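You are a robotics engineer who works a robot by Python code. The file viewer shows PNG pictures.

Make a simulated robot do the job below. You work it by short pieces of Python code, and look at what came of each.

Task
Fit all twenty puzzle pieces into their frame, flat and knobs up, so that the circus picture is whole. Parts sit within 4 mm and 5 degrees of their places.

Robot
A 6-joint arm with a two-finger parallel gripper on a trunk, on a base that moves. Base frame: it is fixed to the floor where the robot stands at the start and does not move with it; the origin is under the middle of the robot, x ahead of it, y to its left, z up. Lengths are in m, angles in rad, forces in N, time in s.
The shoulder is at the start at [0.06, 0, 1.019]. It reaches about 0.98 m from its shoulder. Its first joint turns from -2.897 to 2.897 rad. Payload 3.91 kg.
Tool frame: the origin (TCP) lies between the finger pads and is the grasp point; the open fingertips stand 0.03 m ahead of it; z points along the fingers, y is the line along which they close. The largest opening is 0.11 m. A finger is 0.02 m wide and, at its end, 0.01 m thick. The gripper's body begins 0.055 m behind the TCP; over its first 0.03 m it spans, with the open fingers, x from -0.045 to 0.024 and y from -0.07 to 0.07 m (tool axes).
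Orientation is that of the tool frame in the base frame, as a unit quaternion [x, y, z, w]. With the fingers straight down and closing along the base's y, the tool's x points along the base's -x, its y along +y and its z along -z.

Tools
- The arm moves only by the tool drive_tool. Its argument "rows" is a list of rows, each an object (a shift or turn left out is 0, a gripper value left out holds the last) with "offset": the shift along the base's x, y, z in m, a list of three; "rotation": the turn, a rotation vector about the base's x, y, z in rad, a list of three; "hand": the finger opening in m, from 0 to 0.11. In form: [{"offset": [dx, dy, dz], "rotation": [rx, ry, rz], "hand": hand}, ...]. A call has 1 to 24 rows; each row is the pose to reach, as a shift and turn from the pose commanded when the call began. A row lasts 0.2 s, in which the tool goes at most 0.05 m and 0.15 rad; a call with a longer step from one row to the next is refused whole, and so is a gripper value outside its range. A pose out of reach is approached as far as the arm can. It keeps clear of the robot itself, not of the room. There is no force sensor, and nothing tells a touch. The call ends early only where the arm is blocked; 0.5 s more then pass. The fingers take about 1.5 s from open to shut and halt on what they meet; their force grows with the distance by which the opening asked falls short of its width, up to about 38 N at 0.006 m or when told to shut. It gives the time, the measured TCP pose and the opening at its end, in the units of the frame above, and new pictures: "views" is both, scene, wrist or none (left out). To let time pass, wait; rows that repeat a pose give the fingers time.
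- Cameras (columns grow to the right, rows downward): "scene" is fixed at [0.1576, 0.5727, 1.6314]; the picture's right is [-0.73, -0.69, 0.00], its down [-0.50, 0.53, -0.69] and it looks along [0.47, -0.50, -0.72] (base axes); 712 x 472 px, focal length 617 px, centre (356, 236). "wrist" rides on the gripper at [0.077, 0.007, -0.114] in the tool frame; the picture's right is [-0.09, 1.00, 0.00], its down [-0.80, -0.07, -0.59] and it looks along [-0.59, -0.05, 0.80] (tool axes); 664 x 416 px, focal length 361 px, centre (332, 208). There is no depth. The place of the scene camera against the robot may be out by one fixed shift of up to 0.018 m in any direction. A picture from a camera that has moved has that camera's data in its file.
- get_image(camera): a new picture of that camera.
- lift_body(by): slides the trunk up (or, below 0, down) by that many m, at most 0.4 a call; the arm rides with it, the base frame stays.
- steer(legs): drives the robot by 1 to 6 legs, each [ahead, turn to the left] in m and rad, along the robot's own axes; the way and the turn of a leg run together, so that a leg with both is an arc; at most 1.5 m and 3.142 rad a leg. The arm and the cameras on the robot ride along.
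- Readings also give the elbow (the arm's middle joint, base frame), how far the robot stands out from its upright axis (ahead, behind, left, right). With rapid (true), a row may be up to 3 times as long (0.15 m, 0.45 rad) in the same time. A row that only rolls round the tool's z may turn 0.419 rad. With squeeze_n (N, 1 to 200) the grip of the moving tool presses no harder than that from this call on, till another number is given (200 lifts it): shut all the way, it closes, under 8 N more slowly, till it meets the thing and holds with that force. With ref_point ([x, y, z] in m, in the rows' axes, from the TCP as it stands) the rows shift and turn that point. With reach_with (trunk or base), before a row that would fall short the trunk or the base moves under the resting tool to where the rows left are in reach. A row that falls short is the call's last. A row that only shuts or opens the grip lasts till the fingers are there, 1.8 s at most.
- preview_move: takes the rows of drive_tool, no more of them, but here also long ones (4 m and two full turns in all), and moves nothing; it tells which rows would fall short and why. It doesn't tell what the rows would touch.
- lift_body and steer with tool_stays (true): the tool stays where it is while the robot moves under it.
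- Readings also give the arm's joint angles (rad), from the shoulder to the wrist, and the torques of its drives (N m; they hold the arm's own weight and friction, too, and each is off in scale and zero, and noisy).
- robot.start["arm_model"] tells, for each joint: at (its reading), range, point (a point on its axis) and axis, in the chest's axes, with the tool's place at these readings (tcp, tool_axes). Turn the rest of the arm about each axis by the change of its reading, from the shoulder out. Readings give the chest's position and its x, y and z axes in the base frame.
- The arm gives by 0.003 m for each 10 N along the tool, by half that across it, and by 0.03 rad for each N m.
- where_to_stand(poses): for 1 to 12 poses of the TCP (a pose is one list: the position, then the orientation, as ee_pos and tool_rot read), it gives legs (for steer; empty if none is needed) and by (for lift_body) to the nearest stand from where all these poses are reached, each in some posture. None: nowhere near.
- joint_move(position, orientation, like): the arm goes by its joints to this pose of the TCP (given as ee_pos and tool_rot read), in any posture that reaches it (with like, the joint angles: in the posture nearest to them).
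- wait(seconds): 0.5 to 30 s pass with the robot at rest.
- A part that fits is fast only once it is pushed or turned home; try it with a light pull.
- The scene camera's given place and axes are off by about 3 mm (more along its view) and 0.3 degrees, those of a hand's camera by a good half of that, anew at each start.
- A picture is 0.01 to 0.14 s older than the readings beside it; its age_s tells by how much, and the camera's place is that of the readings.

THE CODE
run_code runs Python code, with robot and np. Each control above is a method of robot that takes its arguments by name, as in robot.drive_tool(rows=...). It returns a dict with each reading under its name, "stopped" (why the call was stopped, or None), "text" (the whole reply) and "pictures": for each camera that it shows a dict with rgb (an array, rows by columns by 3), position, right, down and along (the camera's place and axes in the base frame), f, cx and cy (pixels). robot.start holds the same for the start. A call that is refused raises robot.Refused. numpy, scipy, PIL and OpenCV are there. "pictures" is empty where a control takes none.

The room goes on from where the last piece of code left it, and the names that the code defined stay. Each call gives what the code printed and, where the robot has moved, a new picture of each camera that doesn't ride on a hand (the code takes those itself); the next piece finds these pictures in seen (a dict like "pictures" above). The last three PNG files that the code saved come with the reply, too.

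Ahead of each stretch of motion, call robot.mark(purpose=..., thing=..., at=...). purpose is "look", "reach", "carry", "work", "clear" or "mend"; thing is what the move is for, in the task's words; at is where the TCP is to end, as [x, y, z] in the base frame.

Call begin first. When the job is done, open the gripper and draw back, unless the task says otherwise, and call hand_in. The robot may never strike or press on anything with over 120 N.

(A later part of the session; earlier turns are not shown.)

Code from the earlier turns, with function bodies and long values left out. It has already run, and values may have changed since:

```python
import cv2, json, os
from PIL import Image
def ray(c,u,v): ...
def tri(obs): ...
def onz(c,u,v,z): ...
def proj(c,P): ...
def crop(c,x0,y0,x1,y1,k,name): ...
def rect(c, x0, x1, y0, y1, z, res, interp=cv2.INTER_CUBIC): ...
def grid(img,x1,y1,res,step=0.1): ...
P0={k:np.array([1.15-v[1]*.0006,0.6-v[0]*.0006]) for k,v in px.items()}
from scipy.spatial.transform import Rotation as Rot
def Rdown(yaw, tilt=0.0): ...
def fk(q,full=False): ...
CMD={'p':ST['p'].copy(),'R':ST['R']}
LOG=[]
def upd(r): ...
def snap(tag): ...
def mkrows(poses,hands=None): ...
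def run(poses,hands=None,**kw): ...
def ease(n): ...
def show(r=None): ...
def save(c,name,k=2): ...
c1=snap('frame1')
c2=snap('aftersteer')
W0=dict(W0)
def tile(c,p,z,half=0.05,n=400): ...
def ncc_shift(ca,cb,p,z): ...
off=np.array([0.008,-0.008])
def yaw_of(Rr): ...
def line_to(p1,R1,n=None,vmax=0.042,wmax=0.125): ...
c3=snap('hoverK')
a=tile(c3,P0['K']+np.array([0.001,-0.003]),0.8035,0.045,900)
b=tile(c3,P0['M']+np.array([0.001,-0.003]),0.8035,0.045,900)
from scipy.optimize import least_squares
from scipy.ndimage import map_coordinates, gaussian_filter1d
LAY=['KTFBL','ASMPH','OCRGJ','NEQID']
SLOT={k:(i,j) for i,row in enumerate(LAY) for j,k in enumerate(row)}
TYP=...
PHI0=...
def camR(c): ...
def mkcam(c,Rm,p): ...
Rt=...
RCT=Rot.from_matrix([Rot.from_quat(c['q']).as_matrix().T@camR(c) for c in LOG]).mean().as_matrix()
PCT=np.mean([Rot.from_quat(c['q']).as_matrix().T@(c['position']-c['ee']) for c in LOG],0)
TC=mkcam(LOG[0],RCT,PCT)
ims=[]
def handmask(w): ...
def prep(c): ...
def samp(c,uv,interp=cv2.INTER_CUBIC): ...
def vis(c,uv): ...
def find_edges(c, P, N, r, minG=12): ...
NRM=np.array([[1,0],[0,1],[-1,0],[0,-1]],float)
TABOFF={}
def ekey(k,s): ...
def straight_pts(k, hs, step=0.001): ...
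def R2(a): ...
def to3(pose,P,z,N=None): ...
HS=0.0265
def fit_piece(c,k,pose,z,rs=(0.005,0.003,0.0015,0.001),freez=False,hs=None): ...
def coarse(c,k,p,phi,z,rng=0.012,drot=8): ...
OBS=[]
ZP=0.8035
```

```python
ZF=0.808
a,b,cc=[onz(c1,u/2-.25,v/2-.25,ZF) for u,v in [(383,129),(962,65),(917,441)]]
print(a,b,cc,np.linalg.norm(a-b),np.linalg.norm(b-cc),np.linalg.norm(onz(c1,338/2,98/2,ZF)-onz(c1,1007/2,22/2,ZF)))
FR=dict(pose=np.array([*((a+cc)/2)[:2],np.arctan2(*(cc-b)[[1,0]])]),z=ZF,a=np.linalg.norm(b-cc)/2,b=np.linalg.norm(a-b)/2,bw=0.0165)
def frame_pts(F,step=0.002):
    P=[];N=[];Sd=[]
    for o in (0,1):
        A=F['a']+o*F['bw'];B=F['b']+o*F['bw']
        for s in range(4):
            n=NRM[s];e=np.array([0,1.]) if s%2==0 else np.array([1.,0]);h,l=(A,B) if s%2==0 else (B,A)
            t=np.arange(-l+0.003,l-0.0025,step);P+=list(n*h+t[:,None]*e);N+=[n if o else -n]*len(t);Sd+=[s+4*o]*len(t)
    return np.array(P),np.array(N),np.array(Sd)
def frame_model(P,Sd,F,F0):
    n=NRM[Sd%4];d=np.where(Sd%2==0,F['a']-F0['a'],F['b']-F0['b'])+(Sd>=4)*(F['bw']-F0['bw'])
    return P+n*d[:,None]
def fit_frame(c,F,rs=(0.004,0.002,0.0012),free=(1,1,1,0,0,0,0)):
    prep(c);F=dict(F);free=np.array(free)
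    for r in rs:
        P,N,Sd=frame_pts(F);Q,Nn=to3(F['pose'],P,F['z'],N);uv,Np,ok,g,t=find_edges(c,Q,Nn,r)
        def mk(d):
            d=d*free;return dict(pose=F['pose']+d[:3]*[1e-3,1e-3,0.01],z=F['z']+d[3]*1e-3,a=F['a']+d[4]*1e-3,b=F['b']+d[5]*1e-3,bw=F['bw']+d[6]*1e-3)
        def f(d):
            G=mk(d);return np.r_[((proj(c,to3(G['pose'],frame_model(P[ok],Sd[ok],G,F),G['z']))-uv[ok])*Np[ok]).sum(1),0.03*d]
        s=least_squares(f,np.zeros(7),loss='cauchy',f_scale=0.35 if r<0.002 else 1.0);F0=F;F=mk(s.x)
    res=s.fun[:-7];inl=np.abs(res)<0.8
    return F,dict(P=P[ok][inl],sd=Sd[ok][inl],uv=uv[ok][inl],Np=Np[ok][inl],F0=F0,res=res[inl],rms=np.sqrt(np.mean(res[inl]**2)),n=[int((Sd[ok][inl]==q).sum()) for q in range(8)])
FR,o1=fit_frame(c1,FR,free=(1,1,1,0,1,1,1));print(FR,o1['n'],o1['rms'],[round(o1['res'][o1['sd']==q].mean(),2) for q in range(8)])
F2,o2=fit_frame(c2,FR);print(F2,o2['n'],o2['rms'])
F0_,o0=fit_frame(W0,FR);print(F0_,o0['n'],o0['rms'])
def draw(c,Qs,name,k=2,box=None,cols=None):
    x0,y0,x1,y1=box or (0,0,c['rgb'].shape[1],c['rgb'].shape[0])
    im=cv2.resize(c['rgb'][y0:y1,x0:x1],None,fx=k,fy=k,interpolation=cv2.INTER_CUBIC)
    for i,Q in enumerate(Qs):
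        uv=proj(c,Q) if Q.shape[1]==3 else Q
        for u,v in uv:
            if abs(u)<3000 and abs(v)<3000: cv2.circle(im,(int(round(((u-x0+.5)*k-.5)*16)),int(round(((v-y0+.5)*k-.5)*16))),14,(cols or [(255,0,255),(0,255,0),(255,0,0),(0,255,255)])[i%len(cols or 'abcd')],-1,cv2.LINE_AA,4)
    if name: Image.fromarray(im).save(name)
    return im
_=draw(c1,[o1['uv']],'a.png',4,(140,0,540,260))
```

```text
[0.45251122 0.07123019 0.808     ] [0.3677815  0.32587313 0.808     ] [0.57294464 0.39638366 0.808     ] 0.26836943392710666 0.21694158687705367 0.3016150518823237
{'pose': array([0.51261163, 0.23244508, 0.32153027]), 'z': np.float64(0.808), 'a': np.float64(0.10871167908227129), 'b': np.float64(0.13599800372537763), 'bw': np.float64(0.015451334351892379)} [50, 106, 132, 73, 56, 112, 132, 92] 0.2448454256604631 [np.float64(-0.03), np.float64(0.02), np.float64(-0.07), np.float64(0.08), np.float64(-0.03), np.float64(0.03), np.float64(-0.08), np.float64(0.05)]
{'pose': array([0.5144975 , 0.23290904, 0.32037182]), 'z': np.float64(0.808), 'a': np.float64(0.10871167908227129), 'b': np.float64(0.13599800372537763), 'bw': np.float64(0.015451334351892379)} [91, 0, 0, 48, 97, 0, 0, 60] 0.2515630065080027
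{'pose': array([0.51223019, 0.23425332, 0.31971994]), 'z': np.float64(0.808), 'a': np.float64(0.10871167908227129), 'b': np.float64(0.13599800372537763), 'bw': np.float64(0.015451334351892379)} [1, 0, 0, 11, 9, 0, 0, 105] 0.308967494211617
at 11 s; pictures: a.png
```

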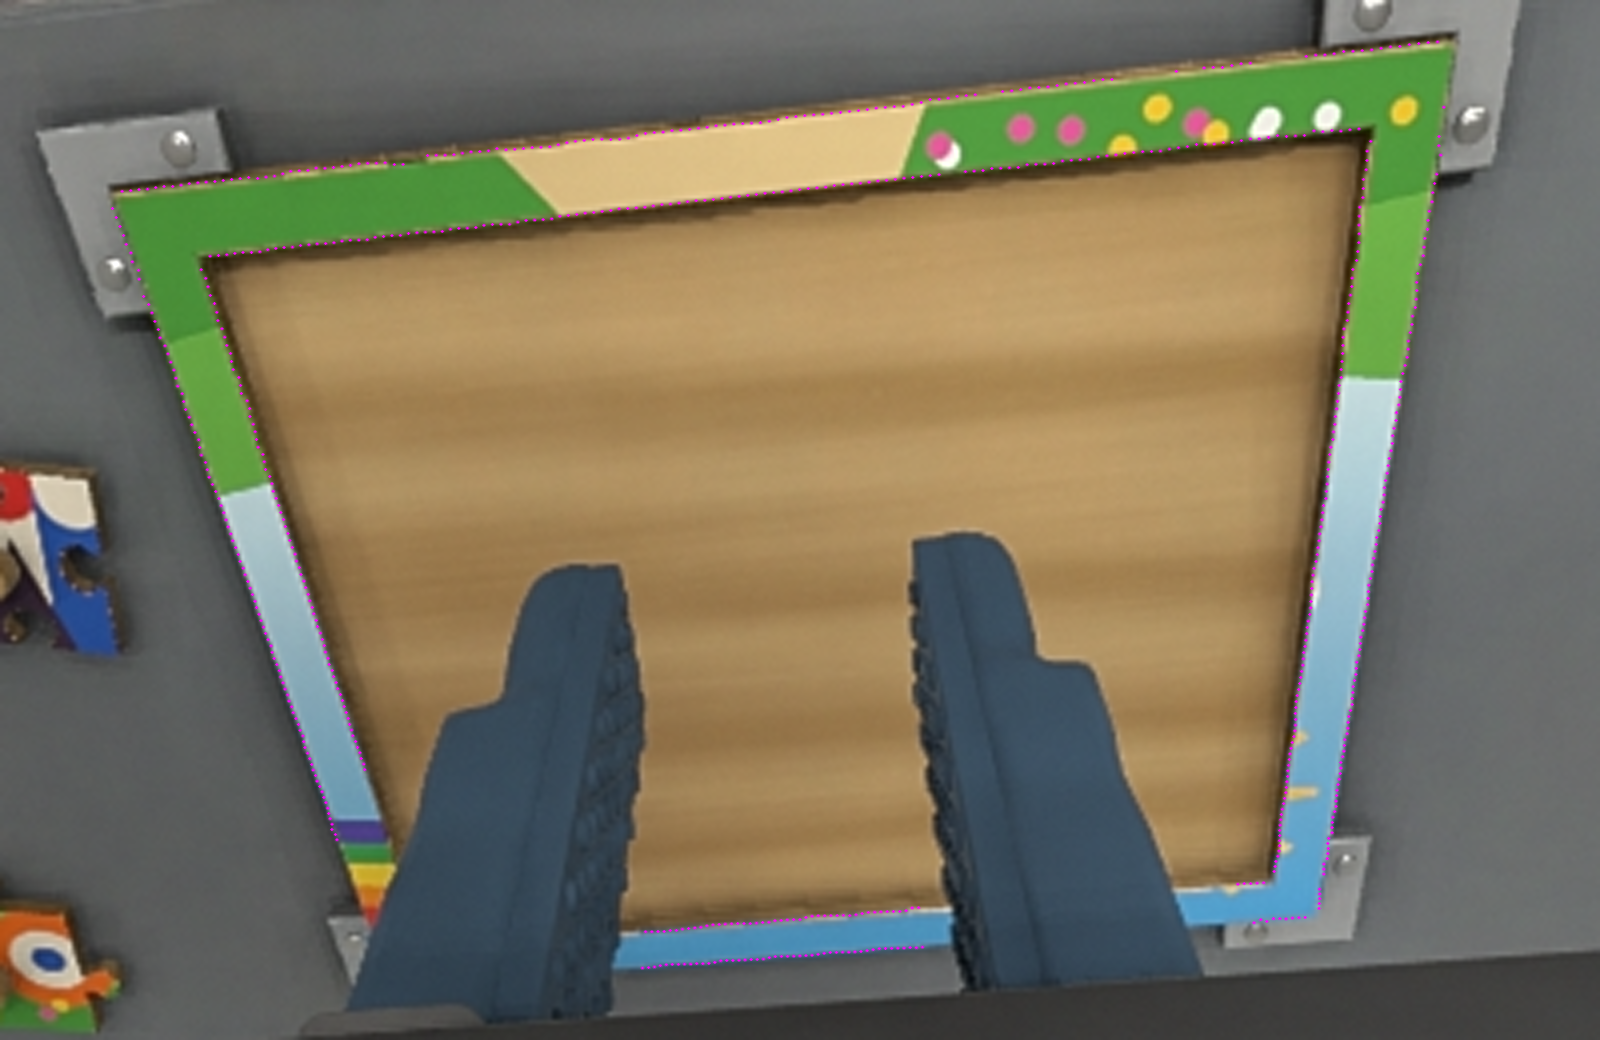

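```python
def adjcam(c,mount,d=None):
    Rm=camR(c);p=c['position']+Rm@mount[:3];Rm=Rm@Rot.from_rotvec(mount[3:6]).as_matrix()
    if d is not None: p=p+d[:3];Rm=Rot.from_rotvec(d[3:]).as_matrix()@Rm
    return mkcam(c,Rm,p)
def BA(cams,OBS,FOBS,st=0.0008,sr=0.0012,verbose=True):
    ks=sorted(set(k for _,k,_ in OBS));init={k:f['pose'] for _,k,f in OBS};nc=len(cams)
    def un(x):
        mount=x[:6]*1e-3;zp=0.8045+x[6]*1e-3;dh=x[7]*1e-3
        F=dict(pose=FR['pose']+x[8:11]*1e-3,z=FR['z']+x[11]*1e-3,a=FR['a']+x[12]*1e-3,b=FR['b']+x[13]*1e-3,bw=FR['bw']+x[14]*1e-3)
        D=x[15:15+6*nc].reshape(nc,6)*1e-3;PP={k:init[k]+x[15+6*nc+3*i:18+6*nc+3*i]*[1e-3,1e-3,1e-2] for i,k in enumerate(ks)}
        return mount,zp,dh,F,D,PP
    def f(x):
        mount,zp,dh,F,D,PP=un(x);cs=[adjcam(c,mount,d) for c,d in zip(cams,D)];out=[]
        for ci,k,o in OBS: out.append(((proj(cs[ci],to3(PP[k],o['P']+o['Nl']*dh,zp))-o['uv'])*o['Np']).sum(1)/0.6)
        for ci,o in FOBS: out.append(((proj(cs[ci],to3(F['pose'],frame_model(o['P'],o['sd'],F,o['F0']),F['z']))-o['uv'])*o['Np']).sum(1)/1.2)
        out+=[mount[:3]/0.0012,mount[3:]/0.002,D[:,:3].ravel()/st,D[:,3:].ravel()/sr]
        return np.concatenate(out)
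    s=least_squares(f,np.zeros(15+6*nc+3*len(ks)));cov=np.linalg.inv(s.jac.T@s.jac);sd=np.sqrt(np.diag(cov))
    mount,zp,dh,F,D,PP=un(s.x)
    if verbose:
        print('mount',np.round(mount*1e3,2),'+-',np.round(sd[:6],2));print('zp',zp,sd[6],'hs',HS+dh,sd[7]);print(F,np.round(sd[8:15],2));print(np.round(D*1e3,2));print('rms',np.sqrt(np.mean(s.fun**2))*0.6)
    return mount,zp,dh,F,D,PP
np.set_printoptions(suppress=True,linewidth=160)
FOBS=[(0,o0),(1,o1),(2,o2)]
res=BA([W0,c1,c2,c3],OBS,FOBS)
for c in LOG: print(c['tag'],np.round((c['ee']-(c['position']-Rot.from_quat(c['q']).apply([0.077,0.007,-0.114])))*1e3,1))
```

```text
mount [-0.76  0.27  0.22 -1.13 -0.83  1.38] +- [1.11 1.15 1.17 1.08 1.05 1.3 ]
zp 0.8052210297441486 1.4107176899379006 hs 0.026526921870449496 0.05462969827338853
{'pose': array([0.51343308, 0.23118014, 0.31946402]), 'z': np.float64(0.8092687836662124), 'a': np.float64(0.10857943704445187), 'b': np.float64(0.1357043268505399), 'bw': np.float64(0.015420033207975008)} [1.24 1.24 1.63 1.43 0.24 0.31 0.08]
[[ 0.58  0.04 -0.51 -0.18 -0.34 -0.41]
 [ 0.17 -0.38  0.31  0.16  0.02 -0.27]
 [-1.4  -0.46  0.16  0.15  0.68  0.51]
 [ 0.65  0.81  0.04  0.15 -0.71 -0.41]]
rms 0.1623971613212321
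start [-1.1  0.7 -0.9]
frame1 [-0.1 -0.2  0.6]
aftersteer [-2.7 -0.4 -0.2]
hoverK [ 0.4  1.5 -0.1]
at 11 s; pictures: none, as the robot has not moved
```

```python
MOUNT=res[0]
def cr(c,u,v,h=25,k=10):
    im=cv2.resize(c['rgb'][v-h:v+h,u-h:u+h],None,fx=k,fy=k,interpolation=cv2.INTER_CUBIC);return np.clip(im.astype(float)*1.5,0,255).astype(np.uint8)
Image.fromarray(np.vstack([np.hstack([cr(W0,205,165),cr(c3,260,162),cr(c1,290,160)]),np.hstack([cr(W0,465,145),cr(c3,410,150),cr(c1,375,152)])])).save('a.png')
Image.fromarray(np.vstack([np.hstack([cr(c3,162,98),cr(c3,333,120),cr(c3,511,92)]),np.hstack([cr(c2,71,53),cr(c2,578,143),cr(c1,62,161)])])).save('b.png')
```

```text
at 11 s; pictures: a.png, b.png
```

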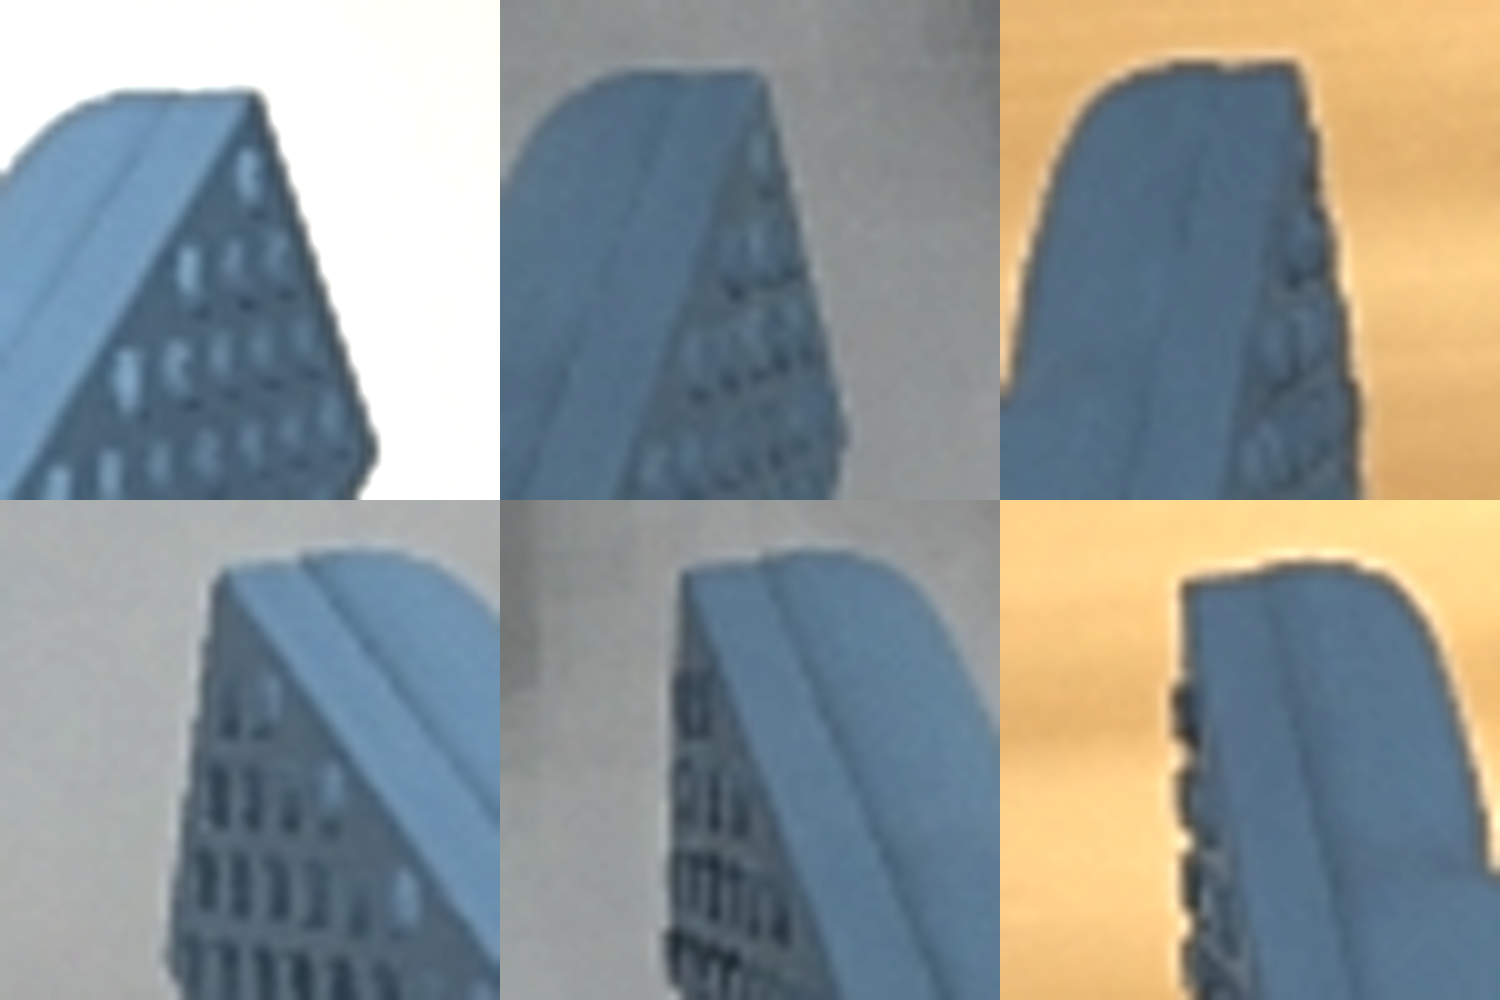

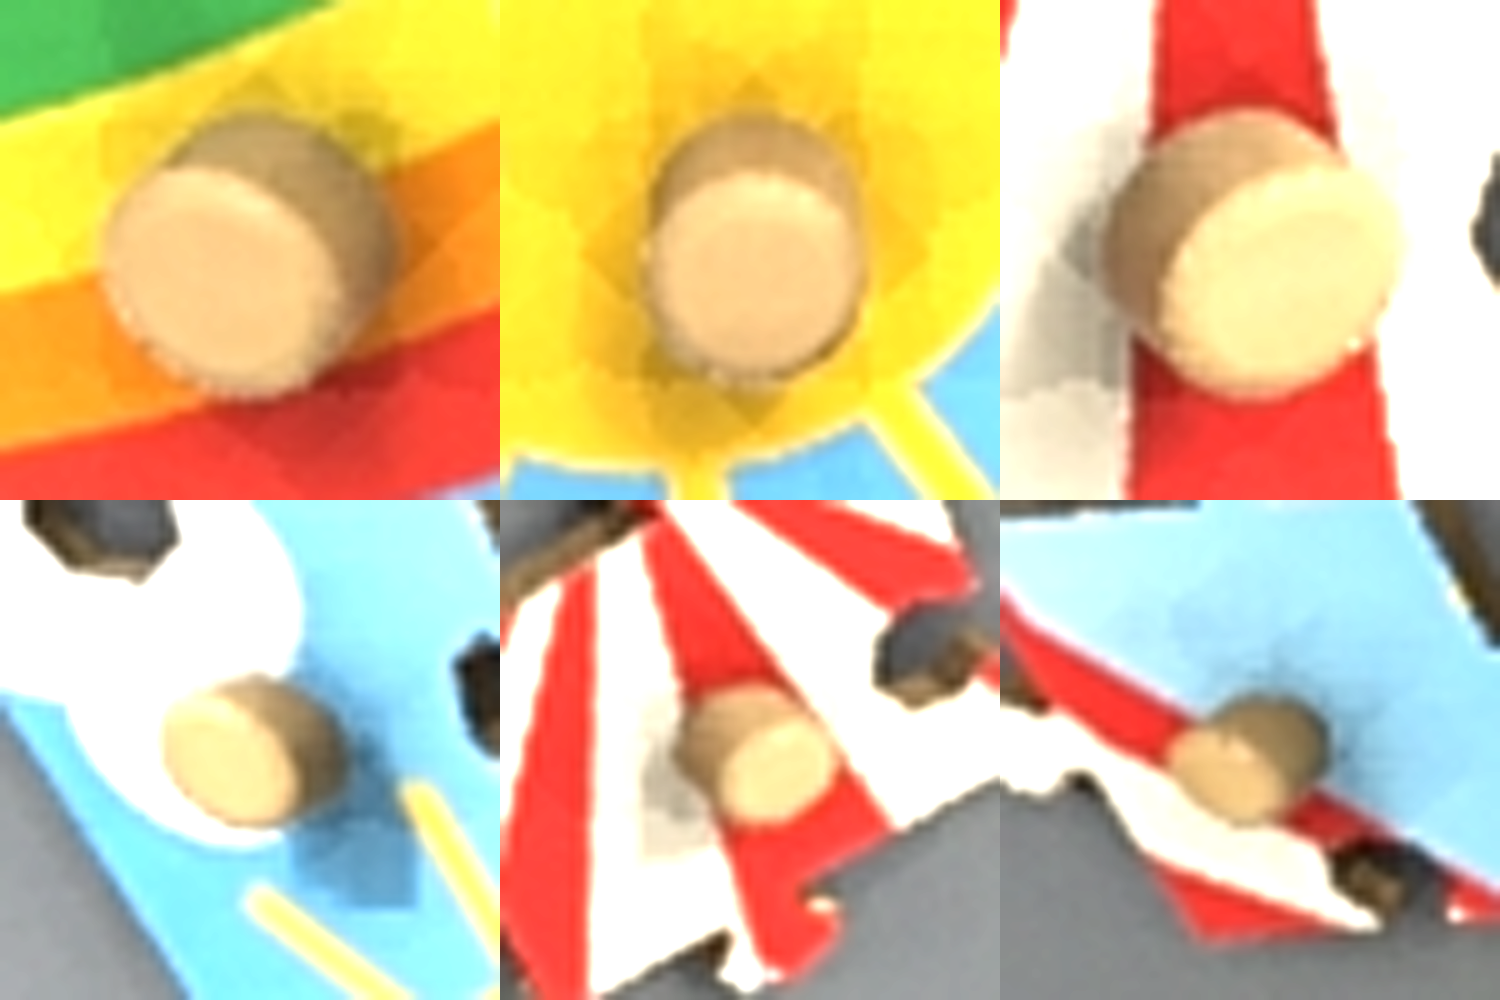

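```python
TC0=mkcam(LOG[0],RCT,np.array([0.077,0.007,-0.114]))
TCm=adjcam(TC0,MOUNT)
fo=[(0.1099,(205.5,148.5),(217.5,185.0),(461.2,126.5),(456.1,166)),(0.0603,(261,143.5),(269.5,180),(402.5,131.5),(401.2,170)),(0.0306,(294.5,140.7),(300.8,177),(367.7,134.7),(368,173))]
def ff(x):
    xc,yc,z,hx,dw,dz=x;o=[]
    for w,*uv in fo:
        P=[[xc+hx,yc-w/2-dw,z+dz],[xc-hx,yc-w/2-dw,z-dz],[xc+hx,yc+w/2+dw,z+dz],[xc-hx,yc+w/2+dw,z-dz]]
        o.append((proj(TCm,P)-np.array(uv)).ravel())
    return np.r_[np.concatenate(o),dz*3000]
s=least_squares(ff,[0,0,0.03,0.01,0,0]);print('finger',np.round(s.x*1e3,2),np.round(s.fun,1))
def knob_pts(c,x,r,h,z):
    d=x-c['position'][:2];a0=np.arctan2(d[1],d[0]);a=np.radians(np.arange(-80,81,10))
    Nf=np.c_[np.cos(a0+a),np.sin(a0+a),0*a];Nn=-Nf
    return np.vstack([np.r_[x,z+h]+r*Nf,np.r_[x,z]+r*Nn]),np.vstack([Nf,Nn])
def fit_knob(c,x,z,r=0.006,h=0.009,free=False,rs=(0.002,0.0012,0.0008)):
    prep(c);y=np.r_[x,r,h]
    for rr in rs:
        P,N=knob_pts(c,y[:2],y[2],y[3],z);uv,Np,ok,g,t=find_edges(c,P,N,rr,6);y0=y.copy();fr=np.array([1,1,free,free])
        def f(d):
            q=y0+d*1e-3*fr;return np.r_[((proj(c,knob_pts(c,q[:2],q[2],q[3],z)[0])-uv)*Np).sum(1)[ok],0.03*d]
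        s=least_squares(f,np.zeros(4),loss='cauchy',f_scale=0.5);y=y0+s.x*1e-3*fr
    return y,np.median(np.abs(s.fun[:-4])),int(ok.sum())
ZP=0.8052
c3a=adjcam(prep(c3),MOUNT,res[4][3]);c2a=adjcam(prep(c2),MOUNT,res[4][2]);c1a=adjcam(prep(c1),MOUNT,res[4][1])
for c,k,u,v in [(c3a,'L',159,101),(c3a,'K',333,122),(c3a,'M',514,95),(c2a,'T',68,53),(c2a,'M',580,145),(c1a,'S',59,163)]:
    x=onz(c,u,v,ZP+0.009)[:2];y,e,n=fit_knob(c,x,ZP,free=True);p=res[5][k]
    print(k,np.round(y*1e3,2),round(e,2),n,'local',np.round((y[:2]-p[:2])@R2(p[2])*1e3,1))
# thickness from the foot of the side faces
for c,k in [(c3a,'L'),(c3a,'M'),(c2a,'M'),(c2a,'G'),(c1a,'J'),(c2a,'P')]:
    p=res[5][k];P,N,Sd=straight_pts(k,HS);Q,Nn=to3(p,P,ZP,N);m=((c['position']-Q)*Nn).sum(1)>0.09
    ds=np.arange(0,0.012,0.0005);I=samp(c,proj(c,Q[m][:,None]-ds[None,:,None]*np.array([0,0,1.])))
    print(k,np.round((I[...,0]-I[...,2]).mean(0)).astype(int))
```

```text
finger [-0.76 -0.44 29.02  9.51  0.44 -0.02] [-0.1 -0.3 -0.  -0.6  0.   0.3 -0.  -0.2 -0.   0.  -0.1  0.3 -0.3  0.2 -0.   0.1  0.2 -0.   0.1  0.9 -0.3 -0.1  0.7 -0.4 -0.1]
L [764.96  90.81   6.17   9.18] 0.1 34 local [ 1.  -2.1]
K [756.58 183.31   6.11   6.45] 0.19 34 local [1.7 0. ]
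M [720.82 271.85   6.13   8.94] 0.17 33 local [-1.9 -1.6]
T [ 560.48 -216.26    5.7     9.68] 0.1 34 local [2.7 0.3]
M [722.17 272.1    5.9    9.6 ] 0.17 32 local [-3.1 -1.1]
S [590.67 -72.02   5.69  10.48] 0.19 34 local [-2.6 -1.5]
Traceback (most recent call last):
  File "code17", line 31, in <module>
    ds=np.arange(0,0.012,0.0005);I=samp(c,proj(c,Q[m][:,None]-ds[None,:,None]*np.array([0,0,1.])))
                                   ~~~~^^^^^^^^^^^^^^^^^^^^^^^^^^^^^^^^^^^^^^^^^^^^^^^^^^^^^^^^^^^
  File "code13", line 16, in samp
    uv=uv.astype(np.float32);return cv2.remap(c['fl'],uv[...,0],uv[...,1],interp,borderMode=cv2.BORDER_REPLICATE)
                                    ~~~~~~~~~^^^^^^^^^^^^^^^^^^^^^^^^^^^^^^^^^^^^^^^^^^^^^^^^^^^^^^^^^^^^^^^^^^^^
cv2.error: OpenCV(4.12.0) /io/opencv/modules/imgproc/src/imgwarp.cpp:1703: error: (-215:Assertion failed) !_map1.empty() in function 'remap'
at 11 s; pictures: none, as the robot has not moved
```

```python
for c,k in [(c3a,'L'),(c3a,'M'),(c2a,'M'),(c2a,'G'),(c1a,'J'),(c2a,'P')]:
    p=res[5][k];P,N,Sd=straight_pts(k,HS);Q,Nn=to3(p,P,ZP,N);dd=((c['position']-Q)*Nn).sum(1);m=dd>0.8*dd.max()
    ds=np.arange(0,0.012,0.001);I=samp(c,proj(c,Q[m][:,None]-ds[None,:,None]*np.array([0,0,1.])))
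    print(k,round(dd.max(),3),np.round((I[...,0]-I[...,2]).mean(0)).astype(int))
FR=res[3];TIP=np.array([-0.0008,-0.0004,0.0295]);KH=0.0095
TABH=np.array([(3.5,0),(3.5,2.5),(5.8,5.8),(5.7,8.8),(2.6,11.3),(0,11.6)])*1e-3
HOLH=np.array([(4.5,0),(7.4,-4.8),(5.4,-9.8),(0,-11.8)])*1e-3
def feat_poly(k,s,o):
    h=TABH if TYP[k][s]>0 else HOLH;h=np.vstack([h*[-1,1],h[-2::-1]])
    n=NRM[s];e=np.array([0,1.]) if s%2==0 else np.array([1.,0]);sg=np.sign(n[0]*e[1]-n[1]*e[0])
    return n*(HS+h[:,1:2])+e*(o+sg*h[:,:1])   # counter-clockwise
def dens(V,step=0.001,trim=0.0005):
    P=[];N=[]
    for a,b in zip(V[:-1],V[1:]):
        L=np.linalg.norm(b-a);t=(b-a)/L
        for u in np.linspace(trim,L-trim,max(2,int(round(L/step)))): P.append(a+t*u);N.append([t[1],-t[0]])
    return np.array(P),np.array(N)
def outline(k):
    V=[];cor=np.array([[1,-1],[1,1],[-1,1],[-1,-1]])*HS
    for s in range(4):
        V.append(cor[s])
        if TYP[k][s]: V+=list(feat_poly(k,s,TABOFF.get(ekey(k,s),0)))
    return np.array(V)
def find_taboff(c,k,pose,z):
    out={}
    for s in range(4):
        if not TYP[k][s]: continue
        os_=np.arange(-0.011,0.0111,0.00025);sc_=[];vs=[]
        for o in os_:
            P,N=dens(feat_poly(k,s,o));Q,Nn=to3(pose,P,z,N);uv=proj(c,Q[:,None]+Nn[:,None]*np.array([-0.0006,0.0006])[None,:,None]);I=samp(c,uv)
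            v=vis(c,uv).all(1);sc_.append((np.minimum(np.linalg.norm(I[:,0]-I[:,1],axis=1),110)*v).mean());vs.append(v.mean())
        i=np.argmax(gaussian_filter1d(sc_,1.5));out[s]=(os_[i],sc_[i],vs[i])
    return out
for c,ks in [(c1a,'SRONJ'),(c2a,'TSPNKMG'),(c3a,'LKM')]:
    for k in ks:
        t=find_taboff(c,k,res[5][k],ZP)
        print(k,{ekey(k,s):(round(v[0]*1e3,2),int(v[1])) for s,v in t.items()})
        for s,v in t.items():
            if v[2]>0.9: TABOFF[ekey(k,s)]=v[0]
_=draw(c3a,[to3(res[5][k],dens(np.vstack([outline(k),outline(k)[:1]]))[0],ZP) for k in 'LKM'],'a.png',3,(80,0,580,180))
```

```text
L 0.074 [-12   8  22  31  33  30  24  16   8   3   0  -1]
M 0.065 [41 42 46 49 50 47 40 30 18  9  5  5]
M 0.273 [40 42 45 47 45 39 29 20 11  5  2  0]
G 0.371 [31 34 39 45 46 41 32 21 11  4  0 -1]
J 0.468 [ 6 22 34 41 41 35 25 15  7  2  0 -1]
P 0.214 [105  81  61  44  32  23  16  10   5   2   0  -1]
S {('h', 1, 1): (np.float64(3.5), 103), ('v', 1, 1): (np.float64(7.25), 104), ('h', 2, 1): (np.float64(0.0), 108), ('v', 1, 2): (np.float64(0.0), 83)}
R {('h', 2, 2): (np.float64(3.5), 73), ('v', 2, 2): (np.float64(-3.5), 56), ('h', 3, 2): (np.float64(-3.0), 23), ('v', 2, 3): (np.float64(0.0), 46)}
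O {('h', 2, 0): (np.float64(-7.25), 104), ('h', 3, 0): (np.float64(0.0), 96), ('v', 2, 1): (np.float64(0.25), 95)}
N {('h', 3, 0): (np.float64(0.0), 104), ('v', 3, 1): (np.float64(-3.25), 49)}
J {('h', 2, 4): (np.float64(-6.5), 73), ('v', 2, 4): (np.float64(0.0), 88), ('h', 3, 4): (np.float64(-7.0), 43)}
T {('v', 0, 1): (np.float64(-3.25), 109), ('h', 1, 1): (np.float64(3.75), 105), ('v', 0, 2): (np.float64(7.0), 107)}
S {('h', 1, 1): (np.float64(3.5), 109), ('v', 1, 1): (np.float64(7.0), 109), ('h', 2, 1): (np.float64(0.0), 110), ('v', 1, 2): (np.float64(0.0), 94)}
P {('h', 1, 3): (np.float64(7.25), 81), ('v', 1, 3): (np.float64(-7.0), 88), ('h', 2, 3): (np.float64(3.0), 88), ('v', 1, 4): (np.float64(0.5), 102)}
N {('h', 3, 0): (np.float64(-0.25), 110), ('v', 3, 1): (np.float64(-3.5), 70)}
K {('h', 1, 0): (np.float64(7.25), 109), ('v', 0, 1): (np.float64(-3.5), 96)}
M {('h', 1, 2): (np.float64(-7.0), 83), ('v', 1, 2): (np.float64(0.0), 85), ('h', 2, 2): (np.float64(4.0), 75), ('v', 1, 3): (np.float64(-7.25), 83)}
G {('h', 2, 3): (np.float64(3.75), 75), ('v', 2, 3): (np.float64(0.0), 41), ('h', 3, 3): (np.float64(0.0), 35), ('v', 2, 4): (np.float64(0.0), 73)}
L {('v', 0, 4): (np.float64(-7.0), 103), ('h', 1, 4): (np.float64(-3.25), 76)}
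K {('h', 1, 0): (np.float64(7.0), 109), ('v', 0, 1): (np.float64(-3.5), 107)}
M {('h', 1, 2): (np.float64(-7.25), 95), ('v', 1, 2): (np.float64(0.0), 101), ('h', 2, 2): (np.float64(3.5), 93), ('v', 1, 3): (np.float64(-7.0), 99)}
at 11 s; pictures: a.png
```

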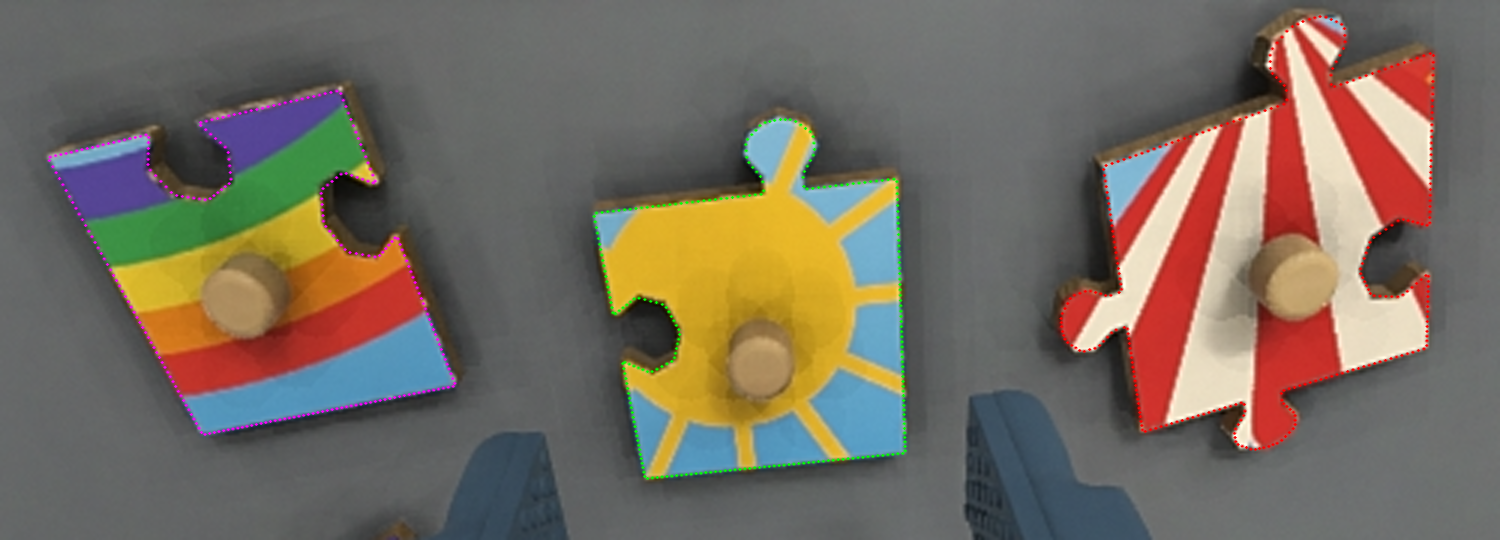

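```python
QZ=0.00355
for k_ in TABOFF: TABOFF[k_]=round(TABOFF[k_]/QZ)*QZ
MOD={};KNOB={}
def learn(c,k,pose,z,kn):
    prep(c);rs=0.00025;n=170;xs=np.arange(-n,n+1)*rs;U,V=np.meshgrid(xs,xs,indexing='ij')
    uv=proj(c,to3(pose,np.c_[U.ravel(),V.ravel()],z)).reshape(2*n+1,2*n+1,2);I=cv2.GaussianBlur(samp(c,uv),(0,0),1.3)
    m=np.zeros(U.shape,np.uint8);cv2.fillPoly(m,[np.round(outline(k)[:,::-1]/rs+n).astype(np.int32)],1)
    m=cv2.erode(m,cv2.getStructuringElement(cv2.MORPH_ELLIPSE,(15,15)))
    km=np.zeros(c['mask'].shape,np.uint8);a=np.linspace(0,6.28,30);Cc=np.c_[np.cos(a),np.sin(a),0*a]*0.0085
    cv2.fillConvexPoly(km,cv2.convexHull(np.round(proj(c,np.vstack([Cc+np.r_[kn,z],Cc+np.r_[kn,z+0.0105]]))).astype(np.int32)),1)
    ok=(m>0)&vis(c,uv)&vis({'mask':km},uv)
    gu=cv2.Sobel(I,-1,0,1)/8;gv=cv2.Sobel(I,-1,1,0)/8
    a_=(gu*gu).sum(2);b_=(gu*gv).sum(2);c_=(gv*gv).sum(2);th=0.5*np.arctan2(2*cv2.GaussianBlur(b_,(0,0),1.2),cv2.GaussianBlur(a_-c_,(0,0),1.2))
    g=gu*np.cos(th)[...,None]+gv*np.sin(th)[...,None];G=np.linalg.norm(g,axis=2)
    ii,jj=np.nonzero(ok&(G>6.5));du,dv=np.cos(th[ii,jj]),np.sin(th[ii,jj])
    g0=map_coordinates(G,[ii-du,jj-dv],order=1);g2=map_coordinates(G,[ii+du,jj+dv],order=1);g1=G[ii,jj]
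    pk=np.nonzero((g1>=g0)&(g1>=g2))[0];used=np.zeros(U.shape,np.uint8);P=[];N=[];Cg=[]
    for q in pk[np.argsort(-g1[pk])]:
        if used[ii[q],jj[q]]: continue
        cv2.circle(used,(int(jj[q]),int(ii[q])),4,1,-1);d=0.5*(g0[q]-g2[q])/min(g0[q]-2*g1[q]+g2[q],-1e-6)
        P.append([(ii[q]+d*du[q]-n)*rs,(jj[q]+d*dv[q]-n)*rs]);N.append([du[q],dv[q]]);Cg.append(g[ii[q],jj[q]]/g1[q])
    P=np.array(P).reshape(-1,2);N=np.array(N).reshape(-1,2);Cg=np.array(Cg).reshape(-1,3);kind=[2]*len(P)
    parts=[(straight_pts(k,HS)[:2],0)]+[(dens(feat_poly(k,s,TABOFF.get(ekey(k,s),0)),trim=0.0008),1) for s in range(4) if TYP[k][s]]
    for (p,nn),kd in parts:
        Q,Nn=to3(pose,p,z,nn);uv,Np,ok,g,t=find_edges(c,Q,Nn,0.001)
        if kd==1: p=p+nn*(t*ok)[:,None]
        else: ok=vis(c,proj(c,Q))
        col=samp(c,proj(c,to3(pose,p-nn*0.0012,z))[None])[0];d=np.array([60,50,40.])-col;L=np.linalg.norm(d,axis=1);ok=ok&(L>45)
        P=np.vstack([P,p[ok]]);N=np.vstack([N,nn[ok]]);Cg=np.vstack([Cg,(d/L[:,None])[ok]]);kind+=[kd]*int(ok.sum())
    MOD[k]=dict(P=P,N=N,C=Cg,kind=np.array(kind));KNOB[k]=(kn-pose[:2])@R2(pose[2])
def find_signed(c,Q,Nn,T,Cg,r,minG=9,mask=None):
    n=31;ts=np.linspace(-1,1,n)*(r+0.0006)
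    uv=proj(c,Q[:,None]+Nn[:,None]*ts[None,:,None])
    I=sum(samp(c,proj(c,(Q+T*d)[:,None]+Nn[:,None]*ts[None,:,None])) for d in(-0.0003,0.0003))/2
    ok=vis(c,uv).all(1)
    if mask is not None: ok&=vis({'mask':mask},uv).all(1)
    Tp=proj(c,Q+T*1e-4)-proj(c,Q);Tp/=np.linalg.norm(Tp,axis=1,keepdims=True);Np=np.stack([-Tp[:,1],Tp[:,0]],1)
    st=np.abs(((uv[:,1]-uv[:,0])*Np).sum(1))+1e-6;sig=max(0.5/np.median(st),0.6)
    G=(gaussian_filter1d(I,sig,axis=1,order=1,mode='nearest')*Cg[:,None]).sum(2)/st[:,None]
    pk=np.zeros_like(G,bool);pk[:,1:-1]=(G[:,1:-1]>=G[:,:-2])&(G[:,1:-1]>=G[:,2:])
    i=np.argmax(G*np.exp(-0.5*(ts/(1.5*r))**2)*pk,1).clip(1,n-2);a=np.arange(len(Q))
    g0,g1,g2=G[a,i-1],G[a,i],G[a,i+1];t=ts[i]+(0.5*(g0-g2)/np.minimum(g0-2*g1+g2,-1e-6)).clip(-1,1)*(ts[1]-ts[0])
    ok&=(g1>minG)&pk[a,i]&(np.abs(t)<=1.15*r)
    return proj(c,Q+Nn*t[:,None]),Np,ok
def R6(x): return (Rot.from_rotvec([x[4],x[5],0])*Rot.from_euler('z',x[2])).as_matrix()
def pts6(x,P,h=0.0):
    return np.c_[P,np.full(len(P),h)]@R6(x).T+[x[0],x[1],x[3]]
def track(c,k,x,rs=(0.003,0.0015,0.0008),free=(1,1,1,0,0,0),mask=None,pri=0.03):
    # x = cx,cy,phi,z,tilt about x,tilt about y
    prep(c);M=MOD[k];x=np.r_[x,np.zeros(6-len(x))];sc_=np.array([1e-3,1e-3,0.02,1e-3,0.02,0.02])*free
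    for r in rs:
        Rm=R6(x);Nn=np.c_[M['N'],0*M['kind']]@Rm.T;T=np.cross(Rm[:,2],Nn)
        uv,Np,ok=find_signed(c,pts6(x,M['P']),Nn,T,M['C'],r,mask=mask)
        if ok.sum()<10: return None
        x0=x.copy();f=lambda d:np.r_[((proj(c,pts6(x0+d*sc_,M['P'][ok]))-uv[ok])*Np[ok]).sum(1),pri*d]
        s=least_squares(f,np.zeros(6),loss='cauchy',f_scale=0.3 if r<0.0012 else 0.9);x=x0+s.x*sc_
    e=s.fun[:-6];inl=np.abs(e)<0.6;sd=np.sqrt(np.diag(np.linalg.inv(s.jac.T@s.jac+1e-9*np.eye(6))))*0.4*np.abs(sc_)
    return dict(x=x,rms=float(np.sqrt(np.mean(e[inl]**2))),n=int(inl.sum()),nok=int(ok.sum()),sd=sd,uv=uv[ok][inl],Np=Np[ok][inl],P=M['P'][ok][inl])
def fmt(x): return '(%.2f %.2f z%.2f phi%.2f tilt %.2f %.2f)'%(x[0]*1e3,x[1]*1e3,x[3]*1e3,np.degrees(x[2]),np.degrees(x[4]),np.degrees(x[5]))
def toolpose(c):
    Rt=camR(c)@camR(TCm).T;return c['position']-Rt@TCm['position'],Rt
def find_knob(c,k,pose,z):
    best=None
    for du in np.arange(-6,6.1,1)*1e-3:
        for dv in np.arange(-6,6.1,1)*1e-3:
            x=pose[:2]+R2(pose[2])@[du,dv];P,N=knob_pts(c,x,0.006,KH,z)
            I=samp(c,proj(c,P[:,None]+N[:,None]*np.array([-0.0008,0.0008])[None,:,None]));ins=I[:,0];ch=ins/ins.sum(1,keepdims=True)
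            wood=np.exp(-(np.linalg.norm(ch-[0.43,0.345,0.225],axis=1)/0.05)**2)
            s=(np.minimum(np.linalg.norm(I[:,0]-I[:,1],axis=1),50)*wood).mean()
            if best is None or s>best[0]: best=(s,x)
    y,e,n=fit_knob(c,best[1],z,h=KH,rs=(0.001,0.0008));return y[:2],e,n
def measure(c,k,guess,rng=0.008,drot=6,relearn=True):
    p=coarse(c,k,guess[:2],guess[2],ZP,rng,drot);f=fit_piece(c,k,p,ZP,rs=(0.002,0.001))
    for s,v in find_taboff(c,k,f['pose'],ZP).items():
        o=round(v[0]/QZ)*QZ;old=TABOFF.get(ekey(k,s))
        if old is not None and abs(old-o)>1e-4: print('  tab offset differs',k,s,old,v)
        elif v[2]>0.6: TABOFF[ekey(k,s)]=o
    f=fit_piece(c,k,f['pose'],ZP,rs=(0.0012,0.0008),freez=True);kn,e,n=find_knob(c,k,f['pose'],f['z'])
    if relearn: learn(c,k,f['pose'],f['z'],kn)
    print(k,'pose',np.round(f['pose'][:2]*1e3,1),round(np.degrees(f['pose'][2]),2),'z',round(f['z']*1e3,2),f['n'],'rms %.2f'%f['rms'],'knob local',np.round((kn-f['pose'][:2])@R2(f['pose'][2])*1e3,1),'e %.2f'%e,n)
    return f,kn
cK=adjcam(c3,MOUNT)
fK,knK=measure(cK,'K',res[5]['K']);fL,knL=measure(cK,'L',res[5]['L']);fM,knM=measure(cK,'M',res[5]['M'])
_=draw(cK,[to3(f['pose'],MOD[k]['P'],f['z']) for k,f in (('K',fK),('L',fL),('M',fM))]+[knob_pts(cK,kn,0.006,KH,f['z'])[0] for kn,f in((knK,fK),(knL,fL),(knM,fM))],'a.png',3,(80,0,580,180),cols=[(255,0,255)]*3+[(0,255,0)]*3)
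t=track(c2a,'K',np.r_[res[5]['K'],ZP],rs=(0.0015,0.001));print(fmt(t['x']),t['rms'],t['n'],res[5]['K'])
pt,Rt=toolpose(cK);print('tip',pt+Rt@TIP,'knob',knK,fK['z'])
```

```text
Traceback (most recent call last):
  File "code19", line 83, in <module>
    fK,knK=measure(cK,'K',res[5]['K']);fL,knL=measure(cK,'L',res[5]['L']);fM,knM=measure(cK,'M',res[5]['M'])
           ~~~~~~~^^^^^^^^^^^^^^^^^^^^
  File "code19", line 79, in measure
    if relearn: learn(c,k,f['pose'],f['z'],kn)
                ~~~~~^^^^^^^^^^^^^^^^^^^^^^^^^
  File "code19", line 29, in learn
    P=np.vstack([P,p[ok]]);N=np.vstack([N,nn[ok]]);Cg=np.vstack([Cg,(d/L[:,None])[ok]]);kind+=[kd]*int(ok.sum())
                   ~^^^^
IndexError: boolean index did not match indexed array along axis 1; size of axis is 2 but size of corresponding boolean axis is 166
at 11 s; pictures: none, as the robot has not moved
```

```python
def vis(c,uv):
    sh=uv.shape[:-1];u=uv.astype(np.float32)
    if u.ndim==2: u=u[None]
    return (cv2.remap(c['mask'],u[...,0],u[...,1],cv2.INTER_NEAREST,borderMode=cv2.BORDER_CONSTANT,borderValue=1)==0).reshape(sh)
fK,knK=measure(cK,'K',res[5]['K']);fL,knL=measure(cK,'L',res[5]['L']);fM,knM=measure(cK,'M',res[5]['M'])
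_=draw(cK,[to3(f['pose'],MOD[k]['P'],f['z']) for k,f in (('K',fK),('L',fL),('M',fM))]+[knob_pts(cK,kn,0.006,KH,f['z'])[0] for kn,f in((knK,fK),(knL,fL),(knM,fM))],'a.png',3,(80,0,580,180),cols=[(255,0,255)]*3+[(0,255,0)]*3)
t=track(c2a,'K',np.r_[res[5]['K'],ZP],rs=(0.0015,0.001));print(fmt(t['x']),t['rms'],t['n'],res[5]['K'])
pt,Rt=toolpose(cK);print('tip',pt+Rt@TIP,'knob',knK,fK['z'])
```

```text
K pose [754.2 181.9] 19.0 z 805.21 [49, 49, 31, 34] rms 0.21 knob local [ 1.6 -0.1] e 0.11 32
L pose [762.4  91.6] 24.06 z 805.19 [49, 25, 23, 47] rms 0.19 knob local [ 0.9 -2. ] e 0.16 34
M pose [719.2 268.7] 212.03 z 805.16 [26, 31, 34, 30] rms 0.18 knob local [-1.7 -1.4] e 0.22 33
(755.04 182.83 z805.20 phi19.00 tilt 0.00 0.00) 0.1636890363374283 385 [0.75497512 0.18271666 0.33142016]
tip [0.75351327 0.1815219  0.85701633] knob [0.75569098 0.18232078] 0.8052128924949007
at 11 s; pictures: a.png
```

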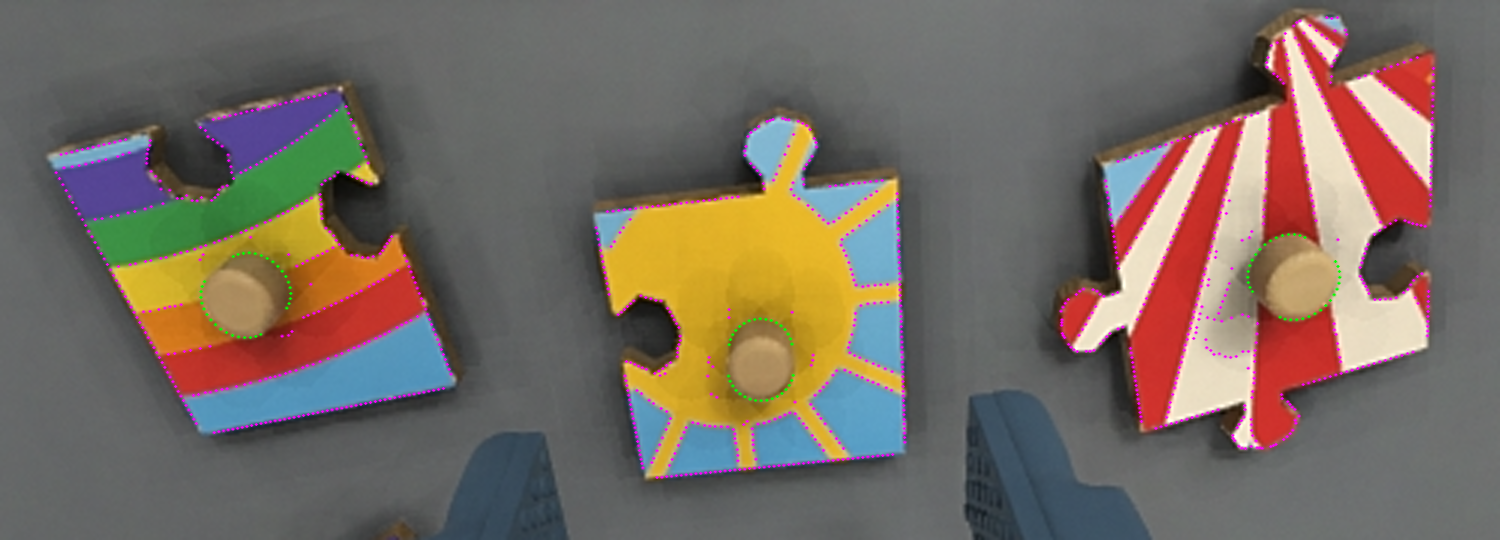

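```python
import inspect
def descend_grip(c,kn,z,gap=0.0018,name=''):
    pt,Rt=toolpose(c);tip=pt+Rt@TIP;d=np.r_[kn,z+gap]-tip
    p0=CMD['p'].copy();n=5;ss=[0.2,0.52,0.8,0.95,1.0];sl=[0.4,0.8,1,1,1]
    poses=[(p0+d*[b,b,a],CMD['R']) for a,b in zip(ss,sl)];poses.append(poses[-1])
    robot.mark(purpose='reach',thing=name,at=[float(v) for v in p0+d])
    print('descend',np.round(d*1e3,1))
    return run(poses,[0.045,0.034,0.028,0.028,0.028,0.0],squeeze_n=22)
NAME=dict(K='sun corner piece',T='sun rays and cloud piece',F='flag piece',B='rainbow edge piece',L='rainbow corner piece',A='left edge sun and cloud piece',S='left roof piece',M='middle roof piece',P='right roof piece',H='pink balloon piece',O='left edge sky piece',C='left tent wall piece',R='tent doorway top piece',G='right tent wall piece',J='balloons piece',N='ball corner piece',E='grass and left tent foot piece',Q='doorway and path piece',I='grass and right tent foot piece',D='grass corner piece')
NAME={k:'puzzle piece: '+v for k,v in NAME.items()}
r=descend_grip(cK,knK,fK['z'],name=NAME['K']);show()
g=adjcam(prep(snap('gripK')),MOUNT)
pt,Rt=toolpose(g);tip=pt+Rt@TIP
x0=np.r_[tip[:2]-R2(fK['pose'][2])@KNOB['K'],fK['pose'][2],tip[2]-0.0018]
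t=track(g,'K',x0,free=(1,1,1,1,0,0));print(fmt(t['x']),t['rms'],t['n'],t['nok'],t['sd'],'tip',tip)
t6=track(g,'K',t['x'],rs=(0.0008,0.0008),free=(1,1,1,1,1,1));print(fmt(t6['x']),t6['rms'],t6['n'],t6['sd'])
print('knob - tip',(t['x'][:2]+R2(t['x'][2])@KNOB['K']-tip[:2])*1e3,(t['x'][3]-tip[2])*1e3)
_=draw(g,[t['uv']],'a.png',5,(190,40,480,260))
```

```text
descend [  2.2   0.8 -50. ]
t 14.1 ee [0.7541, 0.1825, 0.8384] err mm [-0.8 -1.1  0.4] rot err deg [-0.15  0.21  0.07] w 0.0111 q [-0.735, 0.794, 0.0, 1.539, 0.002, 0.812, 0.063]
(755.46 183.13 z804.52 phi18.83 tilt 0.00 0.00) 0.1929313583847622 188 200 [0.00005948 0.00003589 0.00122699 0.00014722 0.         0.        ] tip [0.75690853 0.18377089 0.80826582]
(755.45 183.13 z804.52 phi18.81 tilt -0.13 0.01) 0.18596235972071515 186 [0.00007293 0.00003813 0.00158792 0.0001575  0.00461919 0.00428797]
knob - tip [ 0.07978911 -0.18674001] -3.747342948068333
at 14 s; pictures: scene, a.png
```

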